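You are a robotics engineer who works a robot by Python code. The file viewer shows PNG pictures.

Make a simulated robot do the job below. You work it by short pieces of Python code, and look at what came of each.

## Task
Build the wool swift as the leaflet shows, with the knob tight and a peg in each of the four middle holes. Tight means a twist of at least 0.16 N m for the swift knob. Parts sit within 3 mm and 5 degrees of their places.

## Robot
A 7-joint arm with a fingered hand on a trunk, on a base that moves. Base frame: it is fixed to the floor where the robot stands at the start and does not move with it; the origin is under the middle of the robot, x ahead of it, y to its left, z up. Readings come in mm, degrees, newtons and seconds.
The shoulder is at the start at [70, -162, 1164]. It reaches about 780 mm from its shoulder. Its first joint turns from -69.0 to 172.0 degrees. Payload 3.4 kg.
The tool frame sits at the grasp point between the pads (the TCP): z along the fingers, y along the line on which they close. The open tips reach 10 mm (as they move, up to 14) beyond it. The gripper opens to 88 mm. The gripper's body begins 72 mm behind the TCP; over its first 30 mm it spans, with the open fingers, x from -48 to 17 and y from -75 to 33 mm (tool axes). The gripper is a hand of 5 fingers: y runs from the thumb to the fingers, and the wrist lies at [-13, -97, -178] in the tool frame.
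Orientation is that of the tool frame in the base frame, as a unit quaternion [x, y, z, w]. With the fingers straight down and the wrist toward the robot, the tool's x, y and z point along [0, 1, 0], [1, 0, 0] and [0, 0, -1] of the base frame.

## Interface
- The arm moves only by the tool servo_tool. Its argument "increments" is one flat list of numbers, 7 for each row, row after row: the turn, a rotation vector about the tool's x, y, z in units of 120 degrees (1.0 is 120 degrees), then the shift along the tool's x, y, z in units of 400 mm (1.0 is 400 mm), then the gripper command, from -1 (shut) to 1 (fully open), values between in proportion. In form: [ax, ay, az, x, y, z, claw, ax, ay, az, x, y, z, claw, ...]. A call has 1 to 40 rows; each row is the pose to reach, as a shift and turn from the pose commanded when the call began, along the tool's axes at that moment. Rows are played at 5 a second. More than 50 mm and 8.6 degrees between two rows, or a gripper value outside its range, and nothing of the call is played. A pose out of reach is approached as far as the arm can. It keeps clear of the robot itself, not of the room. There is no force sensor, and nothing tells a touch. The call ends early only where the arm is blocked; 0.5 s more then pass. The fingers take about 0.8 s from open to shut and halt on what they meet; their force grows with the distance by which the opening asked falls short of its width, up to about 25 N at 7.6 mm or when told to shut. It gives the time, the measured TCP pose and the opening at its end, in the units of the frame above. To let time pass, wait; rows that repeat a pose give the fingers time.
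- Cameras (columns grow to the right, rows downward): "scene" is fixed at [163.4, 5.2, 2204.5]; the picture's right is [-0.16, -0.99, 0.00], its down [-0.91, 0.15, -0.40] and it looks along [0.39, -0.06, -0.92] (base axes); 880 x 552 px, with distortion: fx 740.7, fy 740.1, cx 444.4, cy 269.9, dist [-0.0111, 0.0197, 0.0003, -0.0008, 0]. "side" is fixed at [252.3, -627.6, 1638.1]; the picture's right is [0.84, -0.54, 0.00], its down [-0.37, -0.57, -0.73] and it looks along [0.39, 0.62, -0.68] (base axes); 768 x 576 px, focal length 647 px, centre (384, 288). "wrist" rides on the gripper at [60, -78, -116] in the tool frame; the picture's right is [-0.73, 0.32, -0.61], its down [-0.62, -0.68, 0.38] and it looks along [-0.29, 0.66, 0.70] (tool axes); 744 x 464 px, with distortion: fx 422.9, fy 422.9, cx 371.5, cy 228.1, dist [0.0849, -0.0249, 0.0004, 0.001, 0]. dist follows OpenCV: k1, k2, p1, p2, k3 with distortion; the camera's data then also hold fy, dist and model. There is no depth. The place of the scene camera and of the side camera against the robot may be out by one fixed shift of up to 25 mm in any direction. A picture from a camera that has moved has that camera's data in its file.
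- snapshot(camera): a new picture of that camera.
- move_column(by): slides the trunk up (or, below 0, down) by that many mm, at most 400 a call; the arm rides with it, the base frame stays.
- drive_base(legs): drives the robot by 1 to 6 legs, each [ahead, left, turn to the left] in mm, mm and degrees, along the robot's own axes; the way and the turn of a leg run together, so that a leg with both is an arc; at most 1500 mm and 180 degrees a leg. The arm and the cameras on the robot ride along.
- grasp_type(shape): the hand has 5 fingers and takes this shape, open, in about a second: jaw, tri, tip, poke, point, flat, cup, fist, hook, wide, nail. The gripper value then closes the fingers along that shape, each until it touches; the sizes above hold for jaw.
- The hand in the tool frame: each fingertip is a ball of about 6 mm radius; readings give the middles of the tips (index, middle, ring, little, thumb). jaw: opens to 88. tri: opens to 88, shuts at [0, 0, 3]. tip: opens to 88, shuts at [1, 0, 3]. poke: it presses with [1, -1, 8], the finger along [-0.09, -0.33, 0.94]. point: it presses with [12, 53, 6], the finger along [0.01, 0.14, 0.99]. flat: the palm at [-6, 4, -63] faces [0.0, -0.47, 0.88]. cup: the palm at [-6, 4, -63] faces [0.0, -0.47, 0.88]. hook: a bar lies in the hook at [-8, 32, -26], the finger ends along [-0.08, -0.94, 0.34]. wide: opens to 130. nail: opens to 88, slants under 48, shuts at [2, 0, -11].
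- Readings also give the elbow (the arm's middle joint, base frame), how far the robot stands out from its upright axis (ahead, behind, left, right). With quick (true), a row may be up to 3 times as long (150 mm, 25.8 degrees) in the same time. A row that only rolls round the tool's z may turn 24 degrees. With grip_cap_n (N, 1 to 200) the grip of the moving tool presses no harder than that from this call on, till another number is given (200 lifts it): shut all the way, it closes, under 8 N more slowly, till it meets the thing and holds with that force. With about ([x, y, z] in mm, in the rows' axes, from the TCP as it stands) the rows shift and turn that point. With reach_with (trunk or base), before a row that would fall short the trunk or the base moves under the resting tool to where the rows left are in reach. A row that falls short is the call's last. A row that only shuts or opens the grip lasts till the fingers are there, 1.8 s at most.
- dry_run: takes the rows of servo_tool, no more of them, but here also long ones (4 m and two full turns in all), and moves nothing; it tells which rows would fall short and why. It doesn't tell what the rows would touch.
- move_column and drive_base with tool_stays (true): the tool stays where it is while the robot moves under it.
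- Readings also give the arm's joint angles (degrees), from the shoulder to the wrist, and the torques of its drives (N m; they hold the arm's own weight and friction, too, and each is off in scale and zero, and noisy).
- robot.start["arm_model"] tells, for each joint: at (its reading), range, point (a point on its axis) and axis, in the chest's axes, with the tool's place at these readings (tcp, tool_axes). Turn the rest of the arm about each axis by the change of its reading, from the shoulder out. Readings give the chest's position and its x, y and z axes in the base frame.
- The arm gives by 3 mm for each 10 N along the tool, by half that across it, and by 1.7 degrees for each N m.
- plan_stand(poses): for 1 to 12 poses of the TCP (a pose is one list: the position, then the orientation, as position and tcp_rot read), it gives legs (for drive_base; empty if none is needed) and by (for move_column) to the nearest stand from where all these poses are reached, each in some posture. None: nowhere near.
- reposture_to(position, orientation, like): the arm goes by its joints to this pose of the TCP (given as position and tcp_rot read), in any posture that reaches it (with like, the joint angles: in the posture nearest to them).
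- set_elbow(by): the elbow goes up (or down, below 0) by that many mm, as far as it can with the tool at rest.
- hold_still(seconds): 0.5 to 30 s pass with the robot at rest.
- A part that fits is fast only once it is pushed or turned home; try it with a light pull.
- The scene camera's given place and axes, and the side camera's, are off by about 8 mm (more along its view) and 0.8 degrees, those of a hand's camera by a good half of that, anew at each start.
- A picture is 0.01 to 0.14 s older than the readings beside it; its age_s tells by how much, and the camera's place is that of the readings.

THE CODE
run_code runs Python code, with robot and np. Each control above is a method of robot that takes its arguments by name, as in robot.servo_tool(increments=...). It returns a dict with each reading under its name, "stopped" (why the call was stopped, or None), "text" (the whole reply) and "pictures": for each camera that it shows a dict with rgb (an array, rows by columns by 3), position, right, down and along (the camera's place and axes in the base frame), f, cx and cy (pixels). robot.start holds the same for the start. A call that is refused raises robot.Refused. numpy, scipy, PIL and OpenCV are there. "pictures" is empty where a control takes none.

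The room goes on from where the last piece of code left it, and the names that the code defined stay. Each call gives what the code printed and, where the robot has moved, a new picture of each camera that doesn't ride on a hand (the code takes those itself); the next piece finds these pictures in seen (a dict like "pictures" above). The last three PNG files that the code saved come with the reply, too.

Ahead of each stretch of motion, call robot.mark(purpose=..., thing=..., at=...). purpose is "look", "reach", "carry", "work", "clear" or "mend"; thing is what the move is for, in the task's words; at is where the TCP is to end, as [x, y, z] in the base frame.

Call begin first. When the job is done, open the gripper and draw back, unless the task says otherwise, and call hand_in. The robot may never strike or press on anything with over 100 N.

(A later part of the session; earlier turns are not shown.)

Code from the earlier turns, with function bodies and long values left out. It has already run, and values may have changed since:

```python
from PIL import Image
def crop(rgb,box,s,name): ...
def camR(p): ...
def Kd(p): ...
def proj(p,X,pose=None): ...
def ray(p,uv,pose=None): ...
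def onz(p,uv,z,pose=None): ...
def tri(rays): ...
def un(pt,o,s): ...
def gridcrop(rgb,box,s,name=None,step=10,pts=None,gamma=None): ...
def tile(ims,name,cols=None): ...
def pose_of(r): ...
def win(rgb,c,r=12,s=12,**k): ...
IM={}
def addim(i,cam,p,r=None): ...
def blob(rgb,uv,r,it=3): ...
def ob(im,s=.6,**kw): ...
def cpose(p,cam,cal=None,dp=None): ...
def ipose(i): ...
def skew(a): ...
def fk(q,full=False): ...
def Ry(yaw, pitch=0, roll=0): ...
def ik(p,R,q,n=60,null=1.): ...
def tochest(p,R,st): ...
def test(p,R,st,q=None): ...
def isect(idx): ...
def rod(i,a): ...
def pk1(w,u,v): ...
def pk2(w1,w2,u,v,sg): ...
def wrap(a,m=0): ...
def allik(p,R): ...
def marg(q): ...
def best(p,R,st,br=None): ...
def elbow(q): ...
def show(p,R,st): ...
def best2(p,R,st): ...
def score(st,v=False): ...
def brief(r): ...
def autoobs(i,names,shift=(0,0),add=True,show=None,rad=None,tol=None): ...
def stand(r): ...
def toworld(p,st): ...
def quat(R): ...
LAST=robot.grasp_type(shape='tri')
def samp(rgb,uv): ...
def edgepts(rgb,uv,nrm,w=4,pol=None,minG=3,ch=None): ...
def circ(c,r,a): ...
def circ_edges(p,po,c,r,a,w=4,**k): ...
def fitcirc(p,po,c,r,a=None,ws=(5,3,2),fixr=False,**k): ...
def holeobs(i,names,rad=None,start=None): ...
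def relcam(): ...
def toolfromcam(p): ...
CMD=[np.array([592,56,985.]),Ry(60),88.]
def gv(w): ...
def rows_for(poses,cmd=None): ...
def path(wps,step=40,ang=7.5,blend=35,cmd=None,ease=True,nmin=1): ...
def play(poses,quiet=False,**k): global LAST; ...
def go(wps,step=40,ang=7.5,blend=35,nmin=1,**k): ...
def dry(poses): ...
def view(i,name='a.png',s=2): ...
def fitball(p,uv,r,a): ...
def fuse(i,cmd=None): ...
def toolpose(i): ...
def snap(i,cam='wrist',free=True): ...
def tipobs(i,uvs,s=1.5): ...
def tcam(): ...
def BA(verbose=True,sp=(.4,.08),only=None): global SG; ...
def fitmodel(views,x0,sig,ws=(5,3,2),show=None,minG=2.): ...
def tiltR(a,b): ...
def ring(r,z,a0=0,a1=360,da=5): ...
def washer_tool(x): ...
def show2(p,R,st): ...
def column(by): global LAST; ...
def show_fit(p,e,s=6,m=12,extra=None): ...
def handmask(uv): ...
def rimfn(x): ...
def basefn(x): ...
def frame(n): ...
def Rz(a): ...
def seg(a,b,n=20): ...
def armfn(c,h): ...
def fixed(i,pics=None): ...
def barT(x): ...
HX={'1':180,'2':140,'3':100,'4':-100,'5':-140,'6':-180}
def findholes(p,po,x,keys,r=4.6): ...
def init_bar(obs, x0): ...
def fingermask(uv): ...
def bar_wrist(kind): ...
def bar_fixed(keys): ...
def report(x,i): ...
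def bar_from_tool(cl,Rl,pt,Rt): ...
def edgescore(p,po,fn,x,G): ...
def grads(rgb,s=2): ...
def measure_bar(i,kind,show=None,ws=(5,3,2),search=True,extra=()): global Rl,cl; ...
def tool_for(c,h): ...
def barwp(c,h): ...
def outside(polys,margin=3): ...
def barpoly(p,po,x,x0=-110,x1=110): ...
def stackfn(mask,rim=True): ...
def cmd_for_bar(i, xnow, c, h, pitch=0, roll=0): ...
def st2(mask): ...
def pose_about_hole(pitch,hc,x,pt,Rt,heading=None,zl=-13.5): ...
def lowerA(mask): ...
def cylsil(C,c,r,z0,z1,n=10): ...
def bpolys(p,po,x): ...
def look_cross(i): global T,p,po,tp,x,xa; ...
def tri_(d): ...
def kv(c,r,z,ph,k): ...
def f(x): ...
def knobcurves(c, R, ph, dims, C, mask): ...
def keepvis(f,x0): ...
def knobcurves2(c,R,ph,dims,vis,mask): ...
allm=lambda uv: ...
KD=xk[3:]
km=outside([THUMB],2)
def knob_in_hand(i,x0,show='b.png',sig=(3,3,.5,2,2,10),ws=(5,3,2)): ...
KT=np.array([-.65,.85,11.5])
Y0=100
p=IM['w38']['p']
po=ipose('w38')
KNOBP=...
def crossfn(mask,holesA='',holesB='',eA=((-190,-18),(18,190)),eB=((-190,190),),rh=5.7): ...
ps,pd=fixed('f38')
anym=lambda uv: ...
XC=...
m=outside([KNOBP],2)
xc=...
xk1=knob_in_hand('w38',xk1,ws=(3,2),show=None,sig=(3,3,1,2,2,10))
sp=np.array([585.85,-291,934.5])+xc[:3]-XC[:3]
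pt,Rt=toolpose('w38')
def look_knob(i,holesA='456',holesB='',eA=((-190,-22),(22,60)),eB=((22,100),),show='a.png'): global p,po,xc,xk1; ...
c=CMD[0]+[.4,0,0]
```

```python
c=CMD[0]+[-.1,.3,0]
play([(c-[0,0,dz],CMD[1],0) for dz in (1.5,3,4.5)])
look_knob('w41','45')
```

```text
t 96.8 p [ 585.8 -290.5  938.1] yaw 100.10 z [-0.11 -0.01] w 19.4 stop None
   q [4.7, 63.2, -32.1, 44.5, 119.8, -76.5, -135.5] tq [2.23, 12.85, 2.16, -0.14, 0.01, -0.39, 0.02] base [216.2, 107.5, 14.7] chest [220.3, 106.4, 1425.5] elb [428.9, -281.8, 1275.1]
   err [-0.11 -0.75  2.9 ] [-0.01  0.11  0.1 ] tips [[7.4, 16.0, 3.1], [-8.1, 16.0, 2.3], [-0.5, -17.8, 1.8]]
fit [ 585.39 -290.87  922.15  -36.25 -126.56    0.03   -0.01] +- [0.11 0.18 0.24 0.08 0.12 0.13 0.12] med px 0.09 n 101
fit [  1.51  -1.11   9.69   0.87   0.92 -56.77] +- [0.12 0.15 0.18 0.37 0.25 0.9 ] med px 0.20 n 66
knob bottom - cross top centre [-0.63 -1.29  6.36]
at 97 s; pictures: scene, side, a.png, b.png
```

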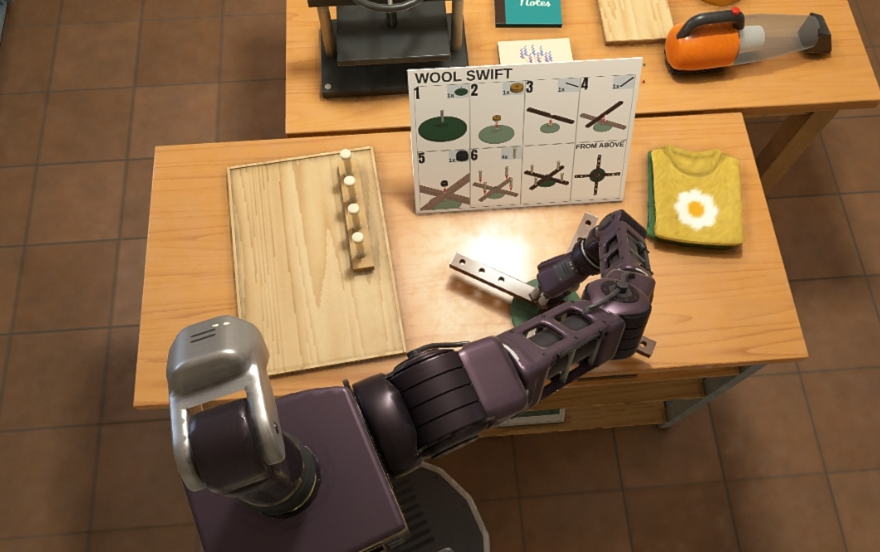

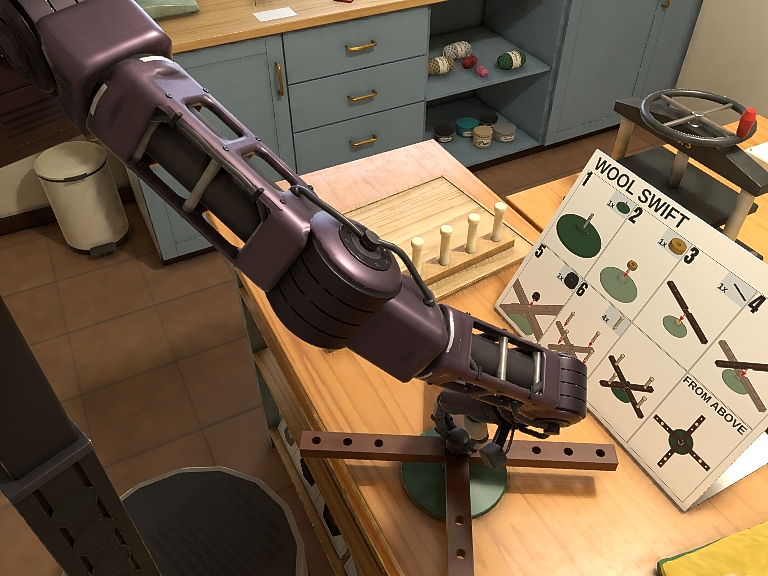

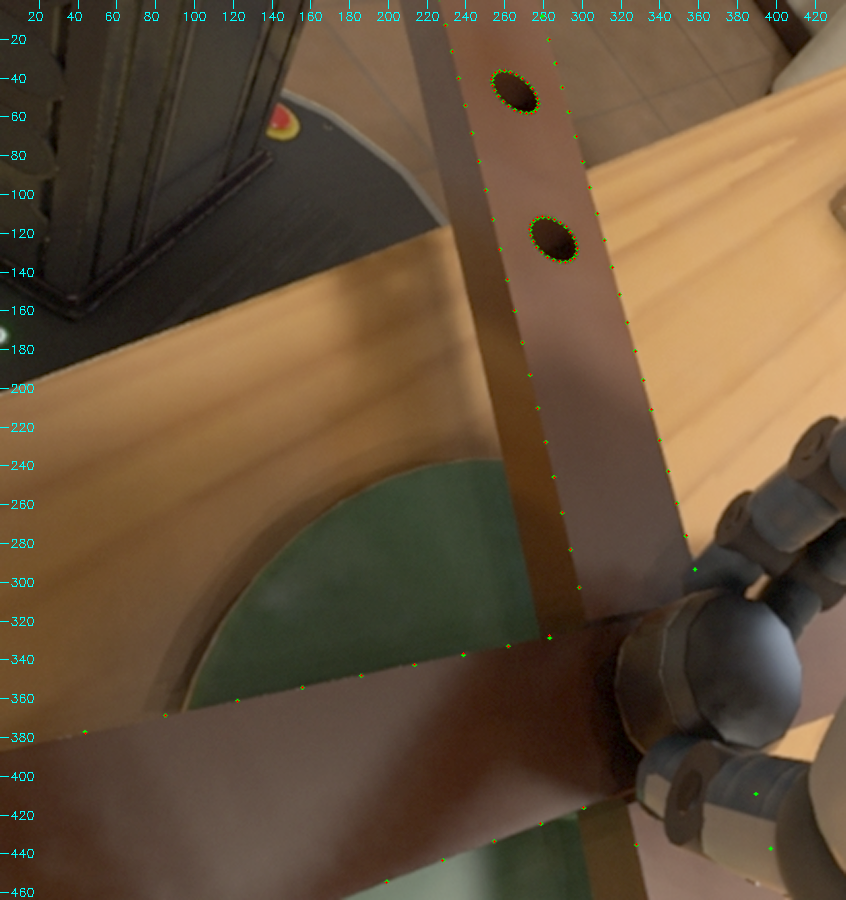

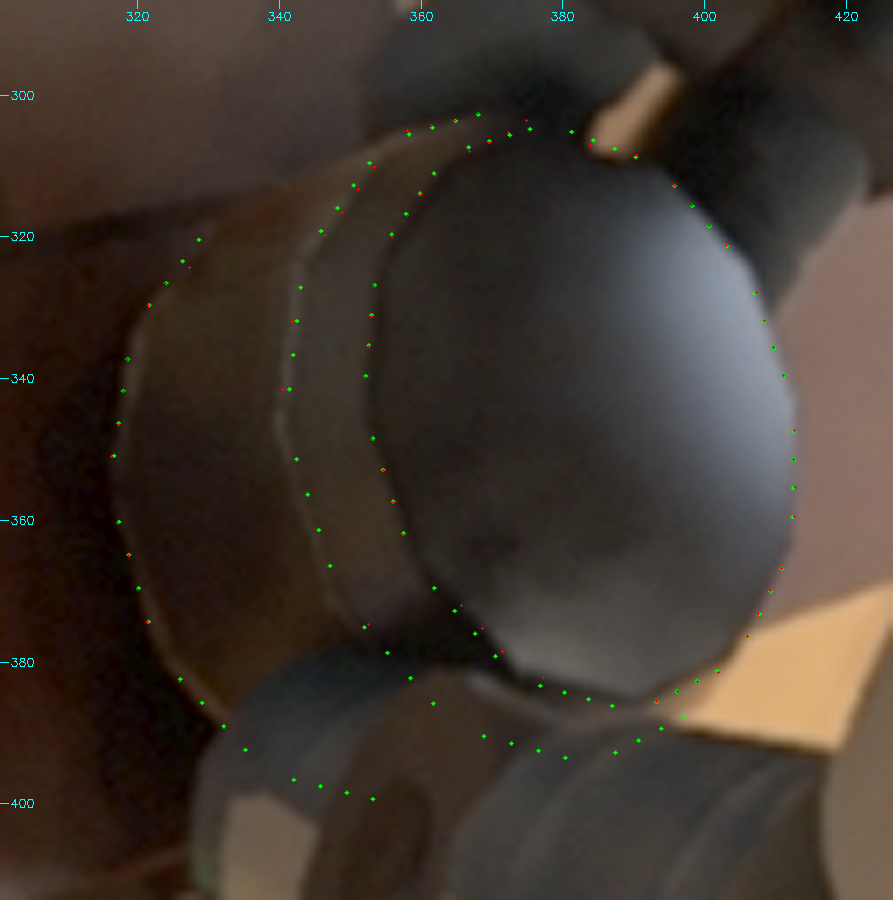

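```python
c=CMD[0]+[.1,-.3,0]
play([(c-[0,0,dz],CMD[1],0) for dz in (1.3,2.5)])
look_knob('w42','45')
```

```text
t 97.4 p [ 585.8 -290.4  937.7] yaw 99.98 z [-0.02  0.23] w 19.5 stop None
   q [5.2, 62.7, -32.1, 43.4, 119.7, -77.1, -136.1] tq [2.0, 11.53, 1.09, -0.94, -0.51, -0.13, 0.02] base [216.2, 107.5, 14.7] chest [219.7, 108.5, 1425.9] elb [433.6, -280.6, 1273.5]
   err [-0.21 -0.35  5.  ] [ 0.23  0.02 -0.02] tips [[7.4, 16.0, 3.1], [-7.8, 15.1, 4.1], [-0.5, -17.8, 1.8]]
fit [ 585.52 -290.74  922.07  -36.2  -126.59    0.09   -0.08] +- [0.11 0.18 0.23 0.08 0.12 0.13 0.12] med px 0.07 n 101
fit [  1.65  -1.32   9.1    0.73   1.17 -55.97] +- [0.12 0.14 0.17 0.35 0.24 0.83] med px 0.12 n 64
knob bottom - cross top centre [-0.82 -1.37  6.52]
at 97 s; pictures: scene, side, a.png, b.png
```

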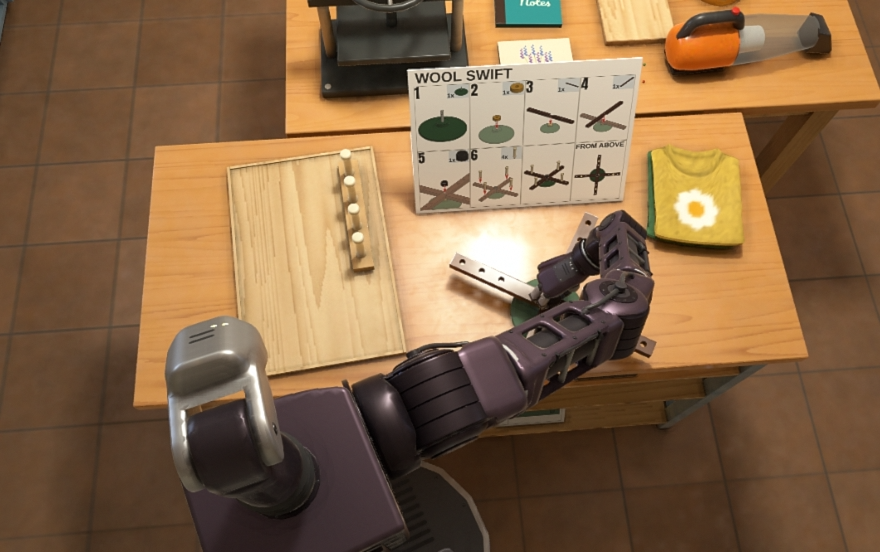

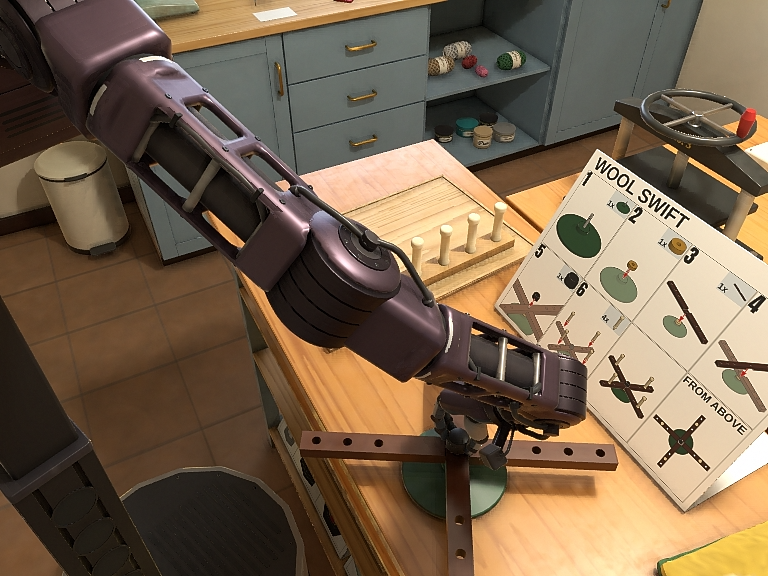

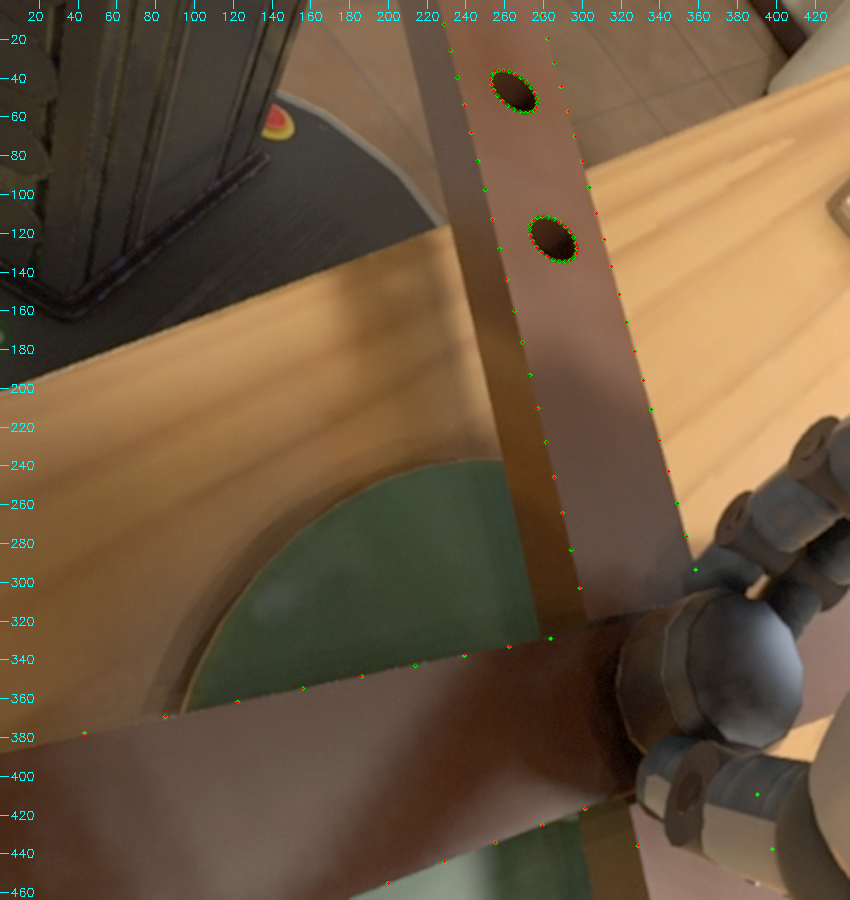

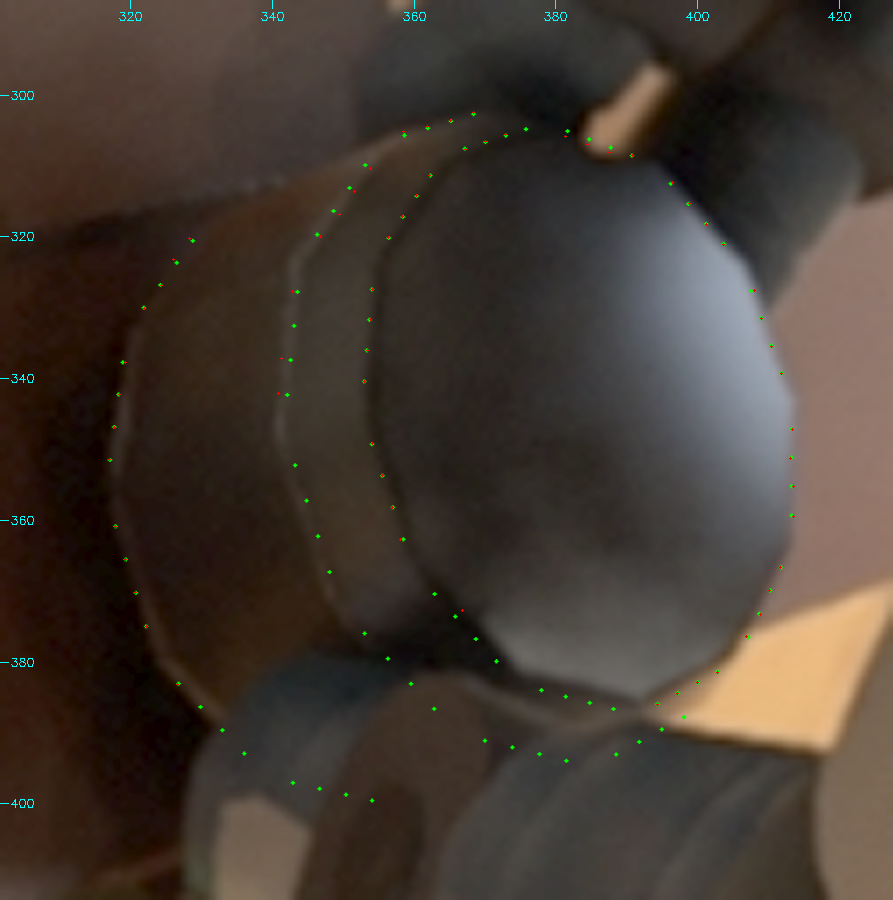

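```python
robot.mark(purpose='work',thing='swift knob',at=[586,-291,933])
def yawof(R): return np.degrees(np.arctan2(R[1,1],R[0,1]))
def turn_rows(y0,y1,p0,p1,w,step=12):
    n=int(np.ceil(abs(y1-y0)/step))+1; v=np.ones(n); v[0]=.5; v[-1]=.5; f=np.cumsum(v)/v.sum()
    return [(p0+(p1-p0)*k,Ry(y0+(y1-y0)*k),w) for k in f]
c=CMD[0].copy()
ps_=turn_rows(100,10,c,c+[0,0,.3],0,10); r=dry(ps_)
if 'every row' in r['text']:
    play(ps_); p=snap('w43',free=False); Image.fromarray(p['rgb']).resize((1488,928),Image.BICUBIC).save('a.png')
    dry(turn_rows(10,-75,CMD[0],CMD[0],0,10))
```

```text
every row is in reach
fingertips at the last pose, as now bent (base frame): [[601.0, -282.0, 932.0], [602.0, -297.0, 932.0], [586.0, -314.0, 990.0], [588.0, -323.0, 994.0], [568.0, -295.0, 933.0]]
t 99.7 p [ 586.7 -293.2  937.5] yaw 10.30 z [ 0.25 -0.06] w 19.5 stop None
   q [-47.7, 69.4, -4.6, 86.5, 146.0, 1.1, -73.1] tq [-1.04, 7.39, 1.48, 0.49, 0.07, -0.05, 0.04] base [216.2, 107.5, 14.7] chest [219.4, 108.0, 1425.4] elb [341.6, -323.1, 1326.5]
   err [ 0.69 -3.15  4.5 ] [-0.06 -0.25  0.3 ] tips [[7.4, 16.0, 3.1], [-7.8, 15.1, 4.1], [1.0, -17.7, 2.3]]
would fall short: row 5, 6, 7, 8, 9, 10 (row 5: joint 5 at its end (1 is at the shoulder); short by 1.0 mm and 5.0 degrees; another posture of the arm reaches the last pose; with reach_with the robot looks for a place from which the rows are in reach)
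fingertips at the last pose, as now bent (base frame): [[597.0, -305.0, 932.0], [582.0, -308.0, 932.0], [564.0, -294.0, 990.0], [555.0, -296.0, 994.0], [582.0, -274.0, 933.0]]
at 100 s; pictures: scene, side, a.png
```

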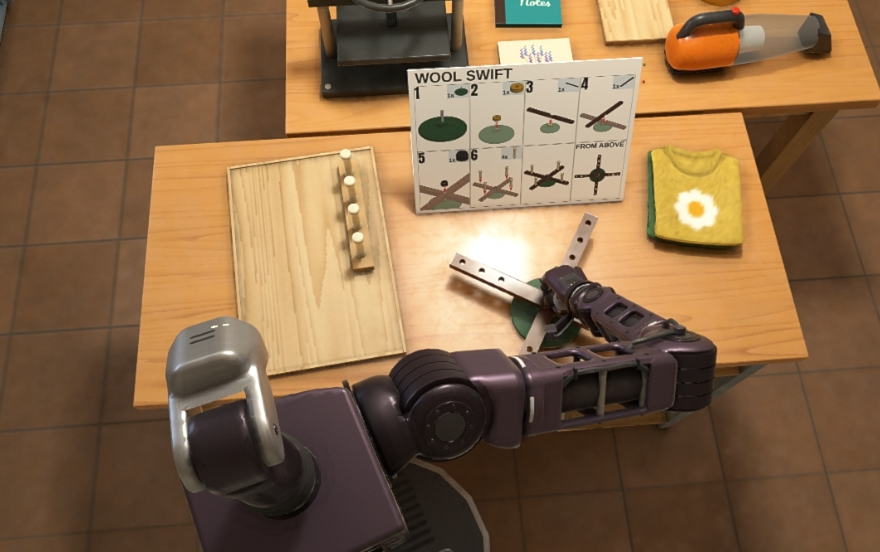

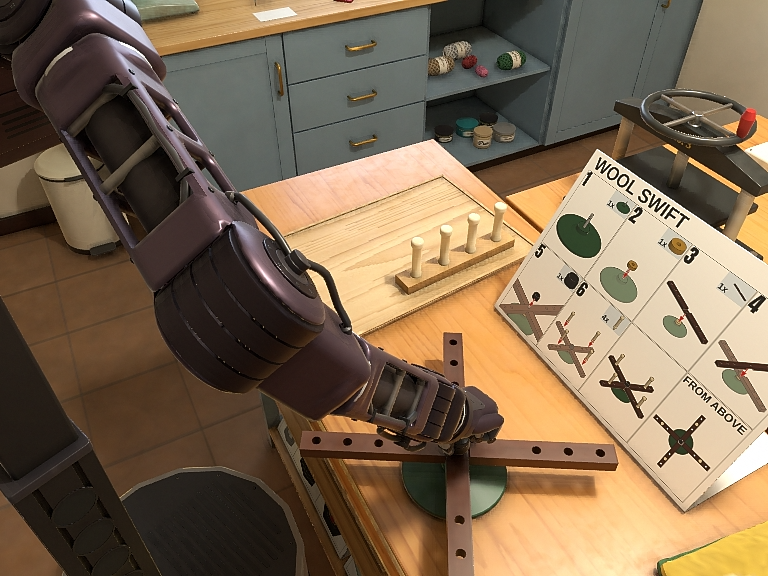

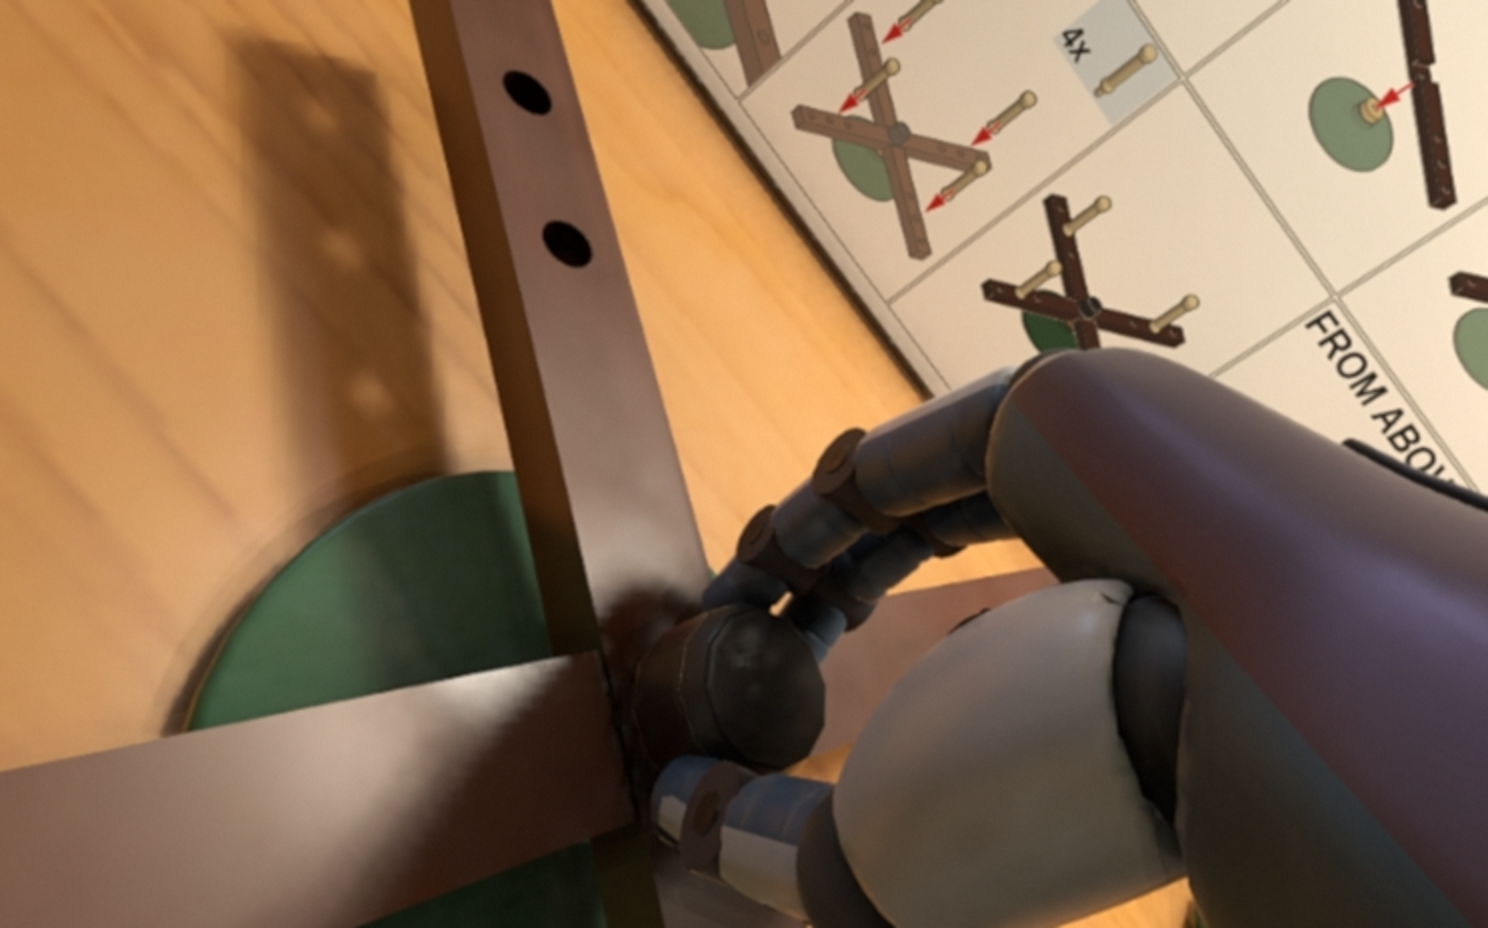

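```python
def crossq(mask,x):
    return crossfn(mask,'456123','456123',((-190,-22),(22,190)),((-190,-22),(22,190)))
def knob_height(i,show='a.png',free=False):
    global xc,KPH
    p=IM[i]['p'];po=ipose(i); m=outside([KNOBP],3)
    def fn(x):
        out=[]
        for X,o in crossq(m,x)(x):
            Y=(X-po[0])@po[1]; out.append((X,o))
        return [out[k] for k in keep]
    keep=[]
    for k,(X,o) in enumerate(crossq(m,xc)(xc)):
        Y=(X-po[0])@po[1]; uv=proj(p,X,po)
        if Y[:,2].min()>25 and ((uv[:,0]>0)&(uv[:,0]<744)&(uv[:,1]>0)&(uv[:,1]<464)&m(uv)).sum()>2: keep.append(k)
    xc=fitmodel([(p,po,fn)],np.r_[xc[:2],921.8,xc[3:5],0,0],[1,1,.7,2,2,.15,.15],ws=(6,3,2),minG=.8,show=show)
    best=None; G=grads(p['rgb'],1.2)
    for z in np.arange(-1,7,.5):
        for ph in np.arange(0,30,3):
            c=xc[:3]+[0,0,z]; vis=knobcurves(c,np.eye(3),ph,KD,po[0],km); s=edgescore(p,po,lambda _:knobcurves2(c,np.eye(3),ph,KD,vis,km),None,G)/len(vis)
            if best is None or s>best[0]: best=(s,z,ph,vis)
    _,z,ph,vis=best
    y=fitmodel([(p,po,lambda x:knobcurves2(xc[:3]+x[:3],np.eye(3),x[3],KD,vis,km))],[0,0,z,ph],[.03,.03,3,10],ws=(3,2),minG=.8,show='b.png')
    print(i,'knob gap %.2f phase %.1f'%(y[2],y[3]%30)); return y
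knob_height('w42');knob_height('w43')
c=CMD[0].copy()
ps_=[(c+[0,0,1],CMD[1],41)]+turn_rows(10,70,c+[0,0,1],c+[0,0,1],41,16)
play(ps_)
dry(turn_rows(70,-80,CMD[0],CMD[0],0,10));
```

```text
fit [ 585.49 -290.5   921.8   -36.18 -126.46    0.1    -0.04] +- [0.11 0.29 0.34 0.09 0.15 0.13 0.11] med px 0.09 n 96
fit [ 0.03 -0.02  5.25 13.24] +- [0.03 0.03 0.06 1.11] med px 0.47 n 69
w42 knob gap 5.25 phase 13.2
fit [ 585.97 -291.66  922.11  -36.   -126.16   -0.2     0.09] +- [0.26 0.1  0.31 0.11 0.08 0.11 0.13] med px 0.08 n 97
fit [-0.02 -0.04  5.66 10.98] +- [0.03 0.03 0.07 1.1 ] med px 0.47 n 68
w43 knob gap 5.66 phase 11.0
t 102.1 p [ 585.2 -291.4  938. ] yaw 69.96 z [0.02 0.11] w 41.7 stop None
   q [-19.5, 61.9, -6.6, 57.7, 123.6, -59.9, -112.6] tq [1.37, 12.57, 3.35, 0.83, 0.3, -0.11, 0.02] base [216.2, 107.5, 14.7] chest [219.8, 106.6, 1424.2] elb [373.4, -296.1, 1275.9]
   err [-0.81 -1.35  4.  ] [ 0.11 -0.02 -0.04] tips [[7.3, 27.0, 4.3], [-8.0, 26.9, 3.2], [0.5, -27.1, 3.5]]
every row is in reach
fingertips at the last pose, as now bent (base frame): [[598.0, -317.0, 932.0], [583.0, -320.0, 933.0], [565.0, -291.0, 983.0], [554.0, -290.0, 988.0], [581.0, -265.0, 933.0]]
at 102 s; pictures: scene, side, a.png, b.png
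```

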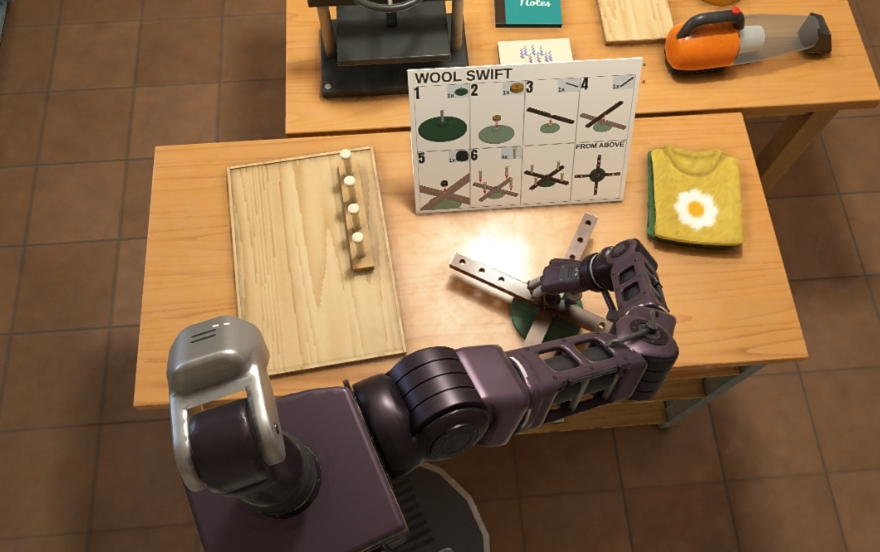

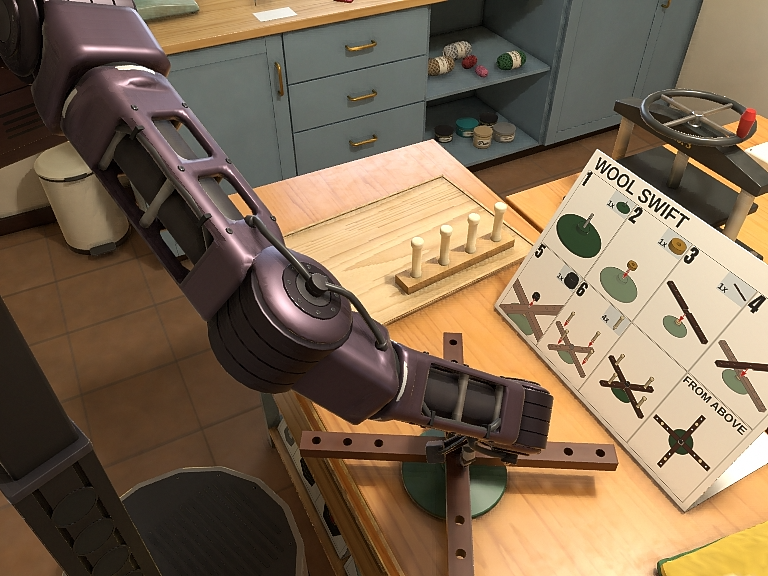

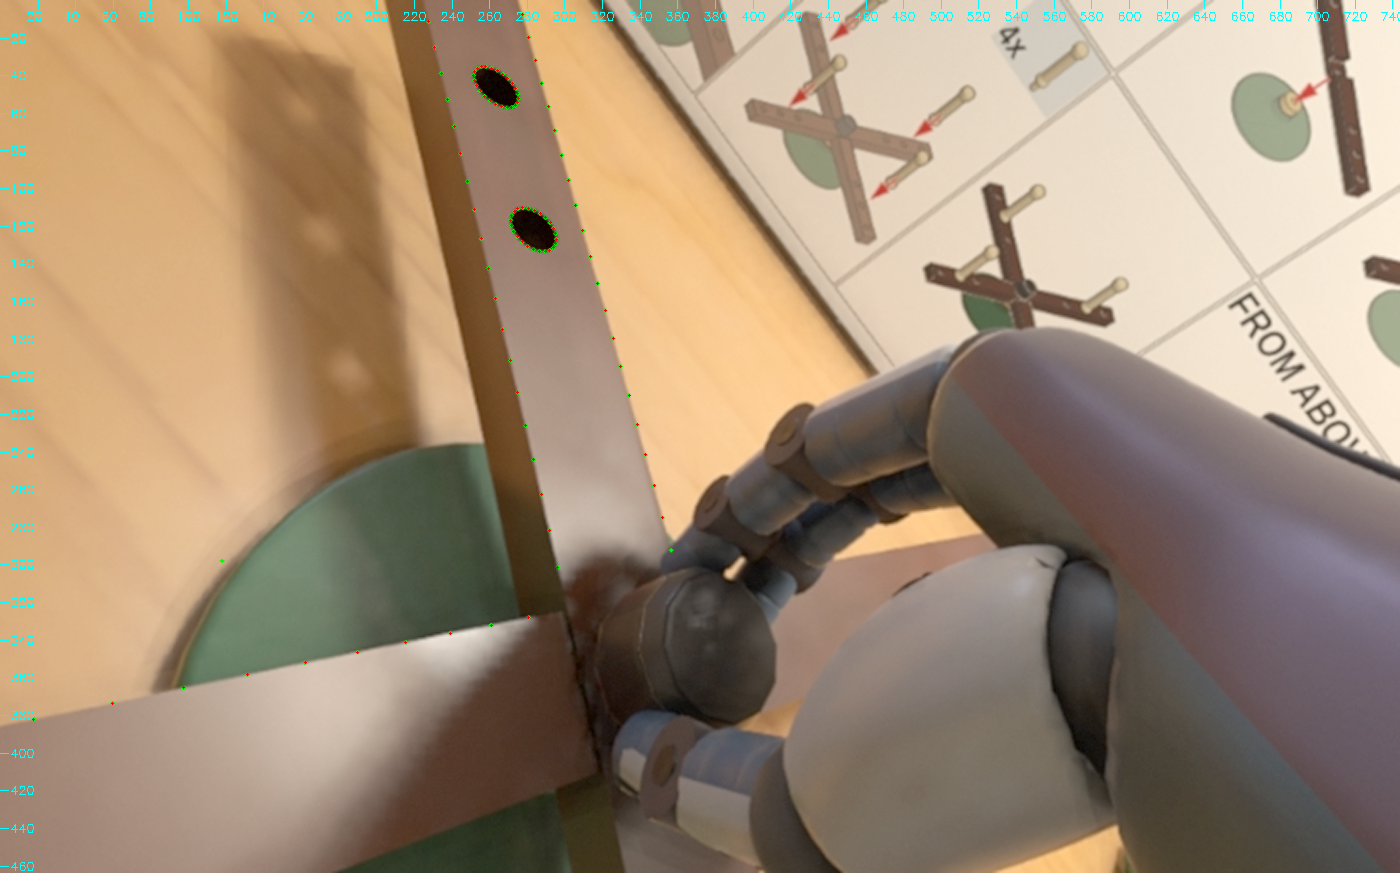

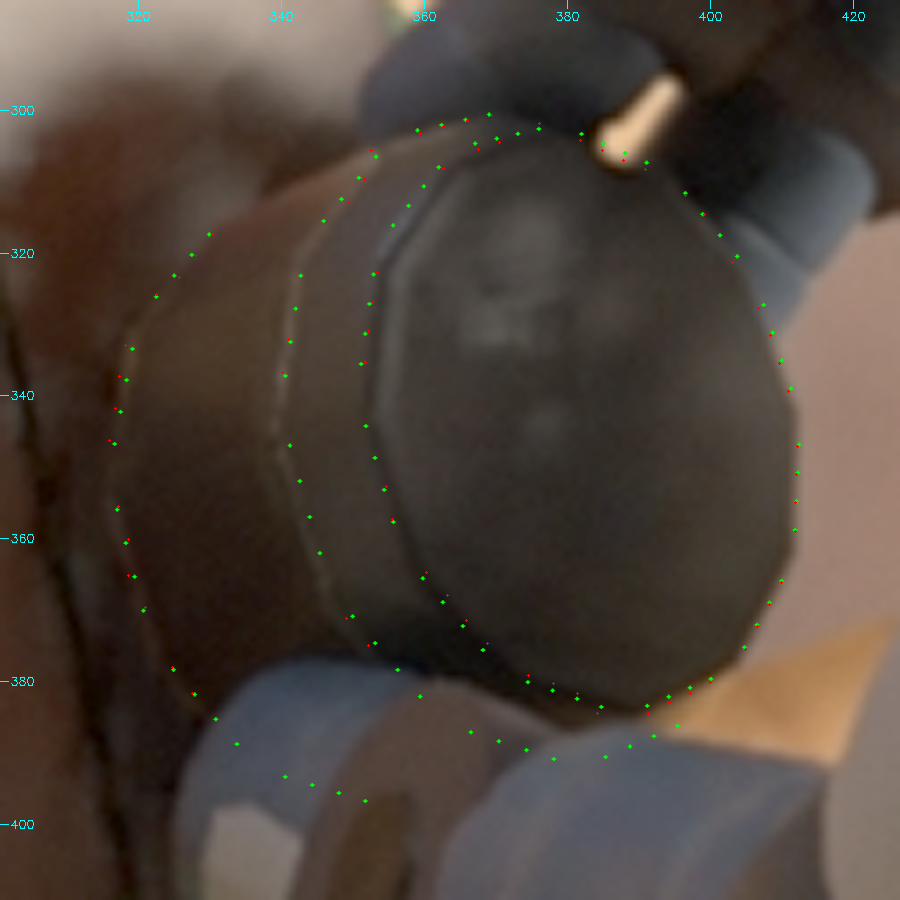

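```python
p=snap('w44',free=False); knob_height('w44')
c=CMD[0].copy()
ps_=[(c,CMD[1],0)]
play(ps_,grip_cap_n=18,quiet=True)
ps_=[(c-[0,0,1],CMD[1],0)]+turn_rows(70,-80,c-[0,0,1.5],c-[0,0,2],0,11)
r=dry(ps_)
if 'every row' in r['text']:
    play(ps_); p=snap('w45',free=False); knob_height('w45')
```

```text
fit [ 585.72 -290.33  922.12  -35.93 -125.86    0.07    0.39] +- [0.07 0.06 0.06 0.05 0.04 0.05 0.05] med px 0.19 n 117
fit [ 0.01 -0.05  5.06 11.51] +- [0.03 0.03 0.06 1.18] med px 0.50 n 72
w44 knob gap 5.06 phase 11.5
every row is in reach
fingertips at the last pose, as now bent (base frame): [[597.0, -306.0, 931.0], [582.0, -310.0, 931.0], [564.0, -290.0, 985.0], [555.0, -290.0, 990.0], [584.0, -275.0, 932.0]]
t 108.1 p [ 585.9 -291.8  936.5] yaw -80.24 z [ 0.36 -0.2 ] w 19.6 stop None
   q [-10.7, 8.7, 37.0, 97.5, -19.4, -75.5, 63.3] tq [0.83, 5.03, 1.98, 3.12, -0.88, -0.1, 0.0] base [216.2, 107.5, 14.7] chest [220.9, 107.9, 1425.0] elb [312.7, -101.0, 1120.7]
   err [-0.11 -1.75  4.5 ] [-0.2  -0.36 -0.24] tips [[7.5, 15.3, 4.1], [-7.6, 15.7, 1.8], [1.3, -18.9, 2.8]]
fit [ 585.39 -290.43  922.59  -36.3  -126.03    0.02   -0.01] +- [0.11 0.26 0.31 0.09 0.11 0.13 0.11] med px 0.07 n 96
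fit [ 0.05 -0.02  4.39 11.41] +- [0.03 0.03 0.06 1.23] med px 0.53 n 65
w45 knob gap 4.39 phase 11.4
at 108 s; pictures: scene, side, a.png, b.png
```

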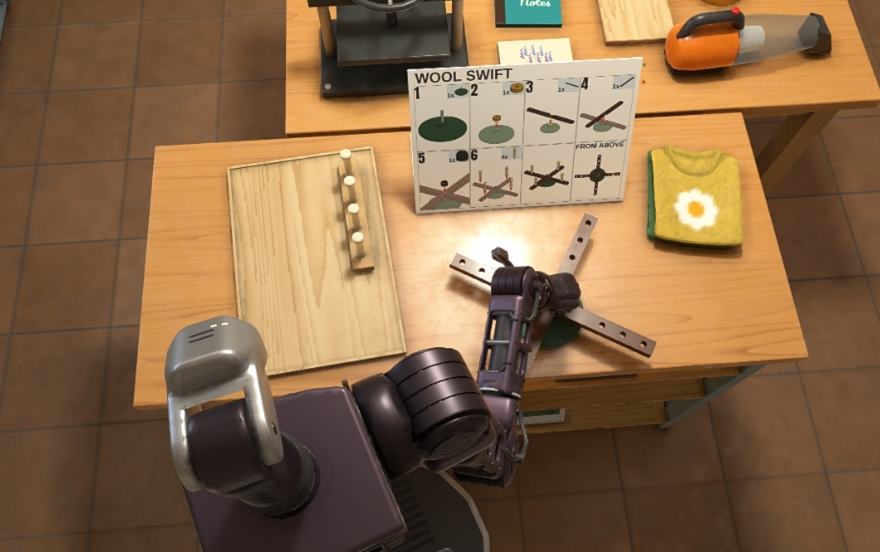

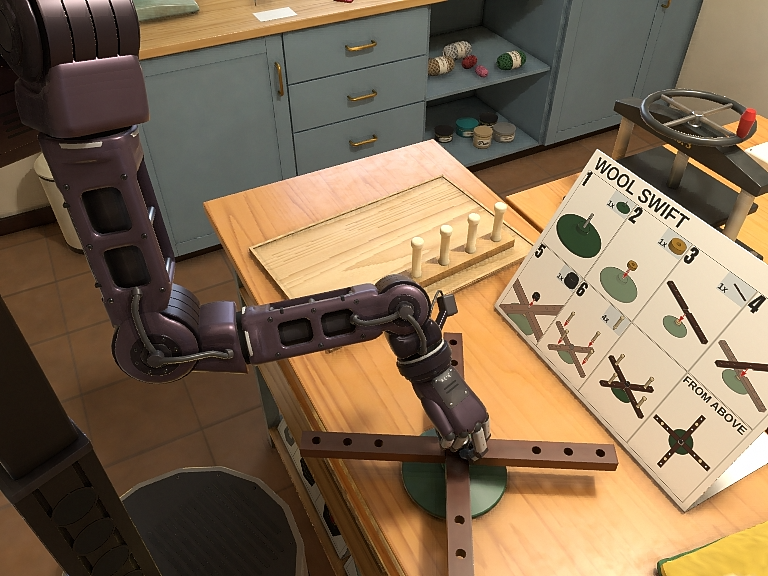

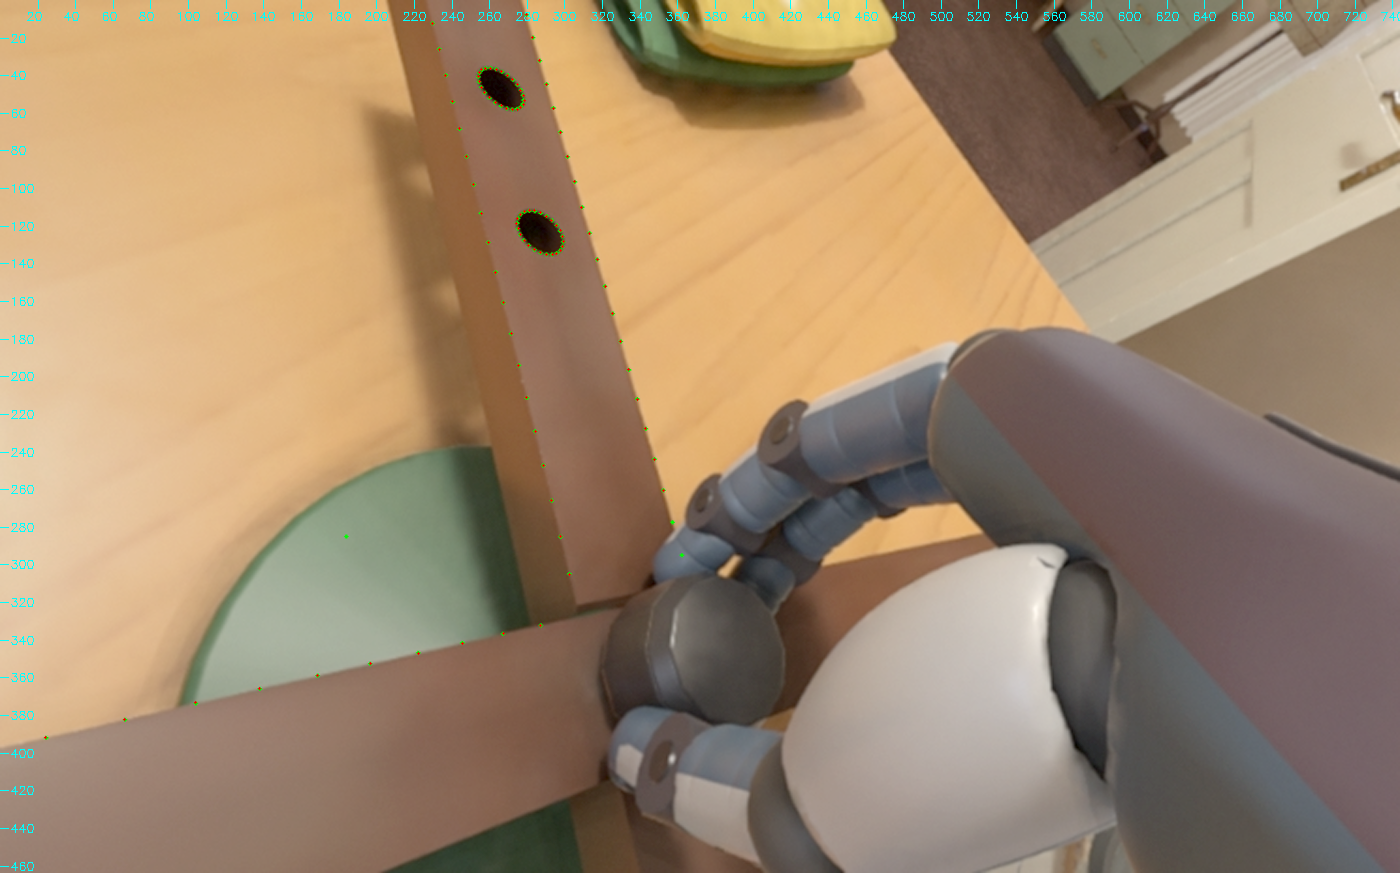

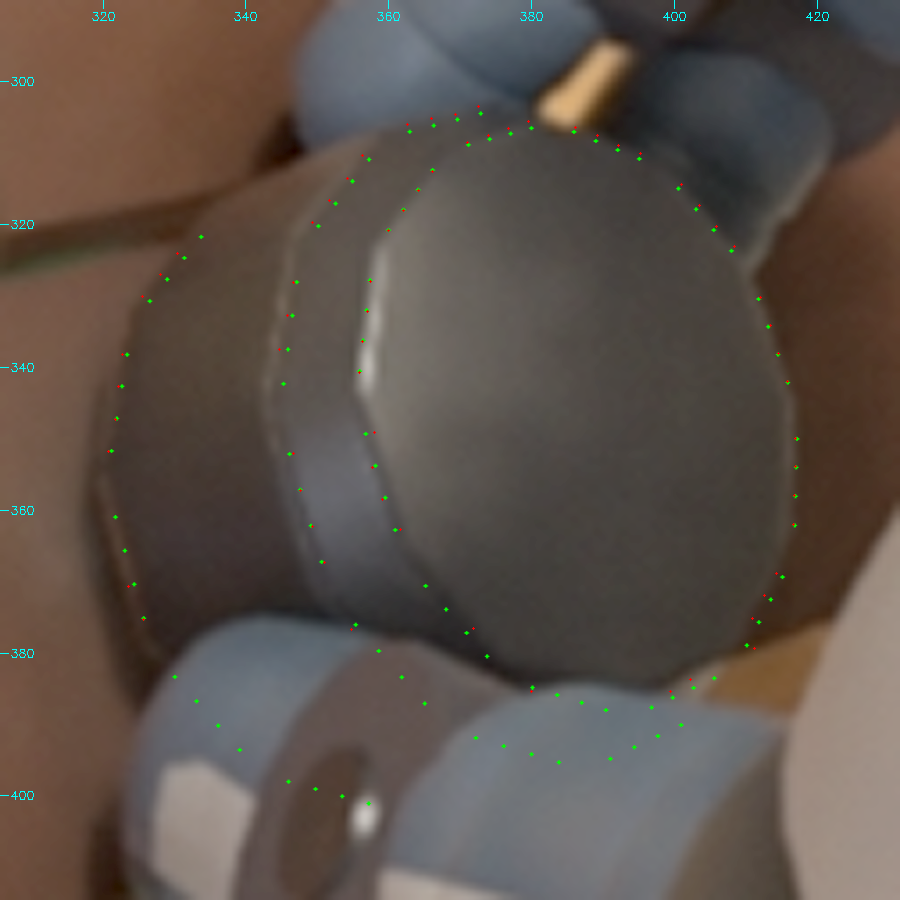

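```python
NS=2; ZK=CMD[0].copy(); GAPS=[]
def rewind(z,y1=70):
    y0=yawof(CMD[1]); c=np.array([ZK[0],ZK[1],z])
    ps_=[(c,CMD[1],41)]+turn_rows(y0,y1,c,c,41,19)+[(c,Ry(y1),0)]
    r=robot.dry_run(increments=rows_for(ps_))
    if 'every row' not in r['text']: print(r['text']); return False
    play(ps_,quiet=True); return LAST['stopped'] is None
def stroke(y1,dz,step=13):
    y0=yawof(CMD[1]); c=CMD[0].copy(); ps_=turn_rows(y0,y1,c,c-[0,0,dz],0,step)
    r=robot.dry_run(increments=rows_for(ps_))
    if 'every row' not in r['text']: print(r['text']); return False
    play(ps_); return LAST['stopped'] is None
for k in range(2):
    if not rewind(932.5-.6*k): break
    print('  at start',LAST['position'],LAST['joint angles'])
    if not stroke(-80,1.0): break
    NS+=1; p=snap('k%d'%NS,free=False); y=knob_height('k%d'%NS); GAPS.append(y[2])
    if y[2]<1.5: break
```

```text
at start [584.0, -293.0, 934.4] [6.6, 75.1, -64.4, 57.3, -13.9, 48.9, 48.6]
t 116.9 p [ 585.5 -290.4  933.9] yaw -80.02 z [0.32 0.26] w 20.5 stop None
   q [-11.4, 9.6, 35.9, 97.3, -18.3, -75.8, 64.5] tq [0.65, 5.91, 2.47, 3.64, -1.09, -0.34, -0.03] base [216.2, 107.5, 14.7] chest [221.0, 107.3, 1425.1] elb [309.1, -103.9, 1124.4]
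   err [-0.51 -0.35  2.4 ] [ 0.26 -0.32 -0.02] tips [[7.5, 14.8, 3.8], [-6.8, 17.3, 2.4], [0.1, -18.0, 2.1]]
fit [ 584.78 -290.53  921.76  -36.21 -125.95    0.05    0.04] +- [0.11 0.23 0.29 0.08 0.1  0.12 0.11] med px 0.08 n 97
fit [ 0.06 -0.03  3.94 16.79] +- [0.03 0.03 0.06 1.16] med px 0.45 n 69
k3 knob gap 3.94 phase 16.8
  at start [585.2, -292.4, 933.6] [7.3, 74.8, -65.4, 56.8, -13.3, 49.1, 47.9]
t 125.5 p [ 584.7 -291.   932.7] yaw -80.13 z [-0.01  0.11] w 18.8 stop None
   q [-11.2, 9.4, 36.2, 97.0, -18.7, -75.8, 64.1] tq [2.19, 6.43, 2.0, 4.51, -0.65, 0.6, 0.11] base [216.2, 107.5, 14.7] chest [220.3, 107.5, 1425.7] elb [310.4, -105.5, 1121.8]
   err [-1.31 -0.95  1.8 ] [ 0.11  0.01 -0.13] tips [[8.0, 15.8, 3.3], [-7.3, 14.7, 3.1], [1.1, -16.9, 1.4]]
fit [ 586.69 -291.1   921.46  -35.61 -124.56    0.01    0.01] +- [0.11 0.27 0.31 0.08 0.12 0.13 0.1 ] med px 0.08 n 95
fit [-0.02  0.03  3.5  22.61] +- [0.03 0.03 0.06 1.03] med px 0.39 n 71
k4 knob gap 3.50 phase 22.6
at 125 s; pictures: scene, side, a.png, b.png
```

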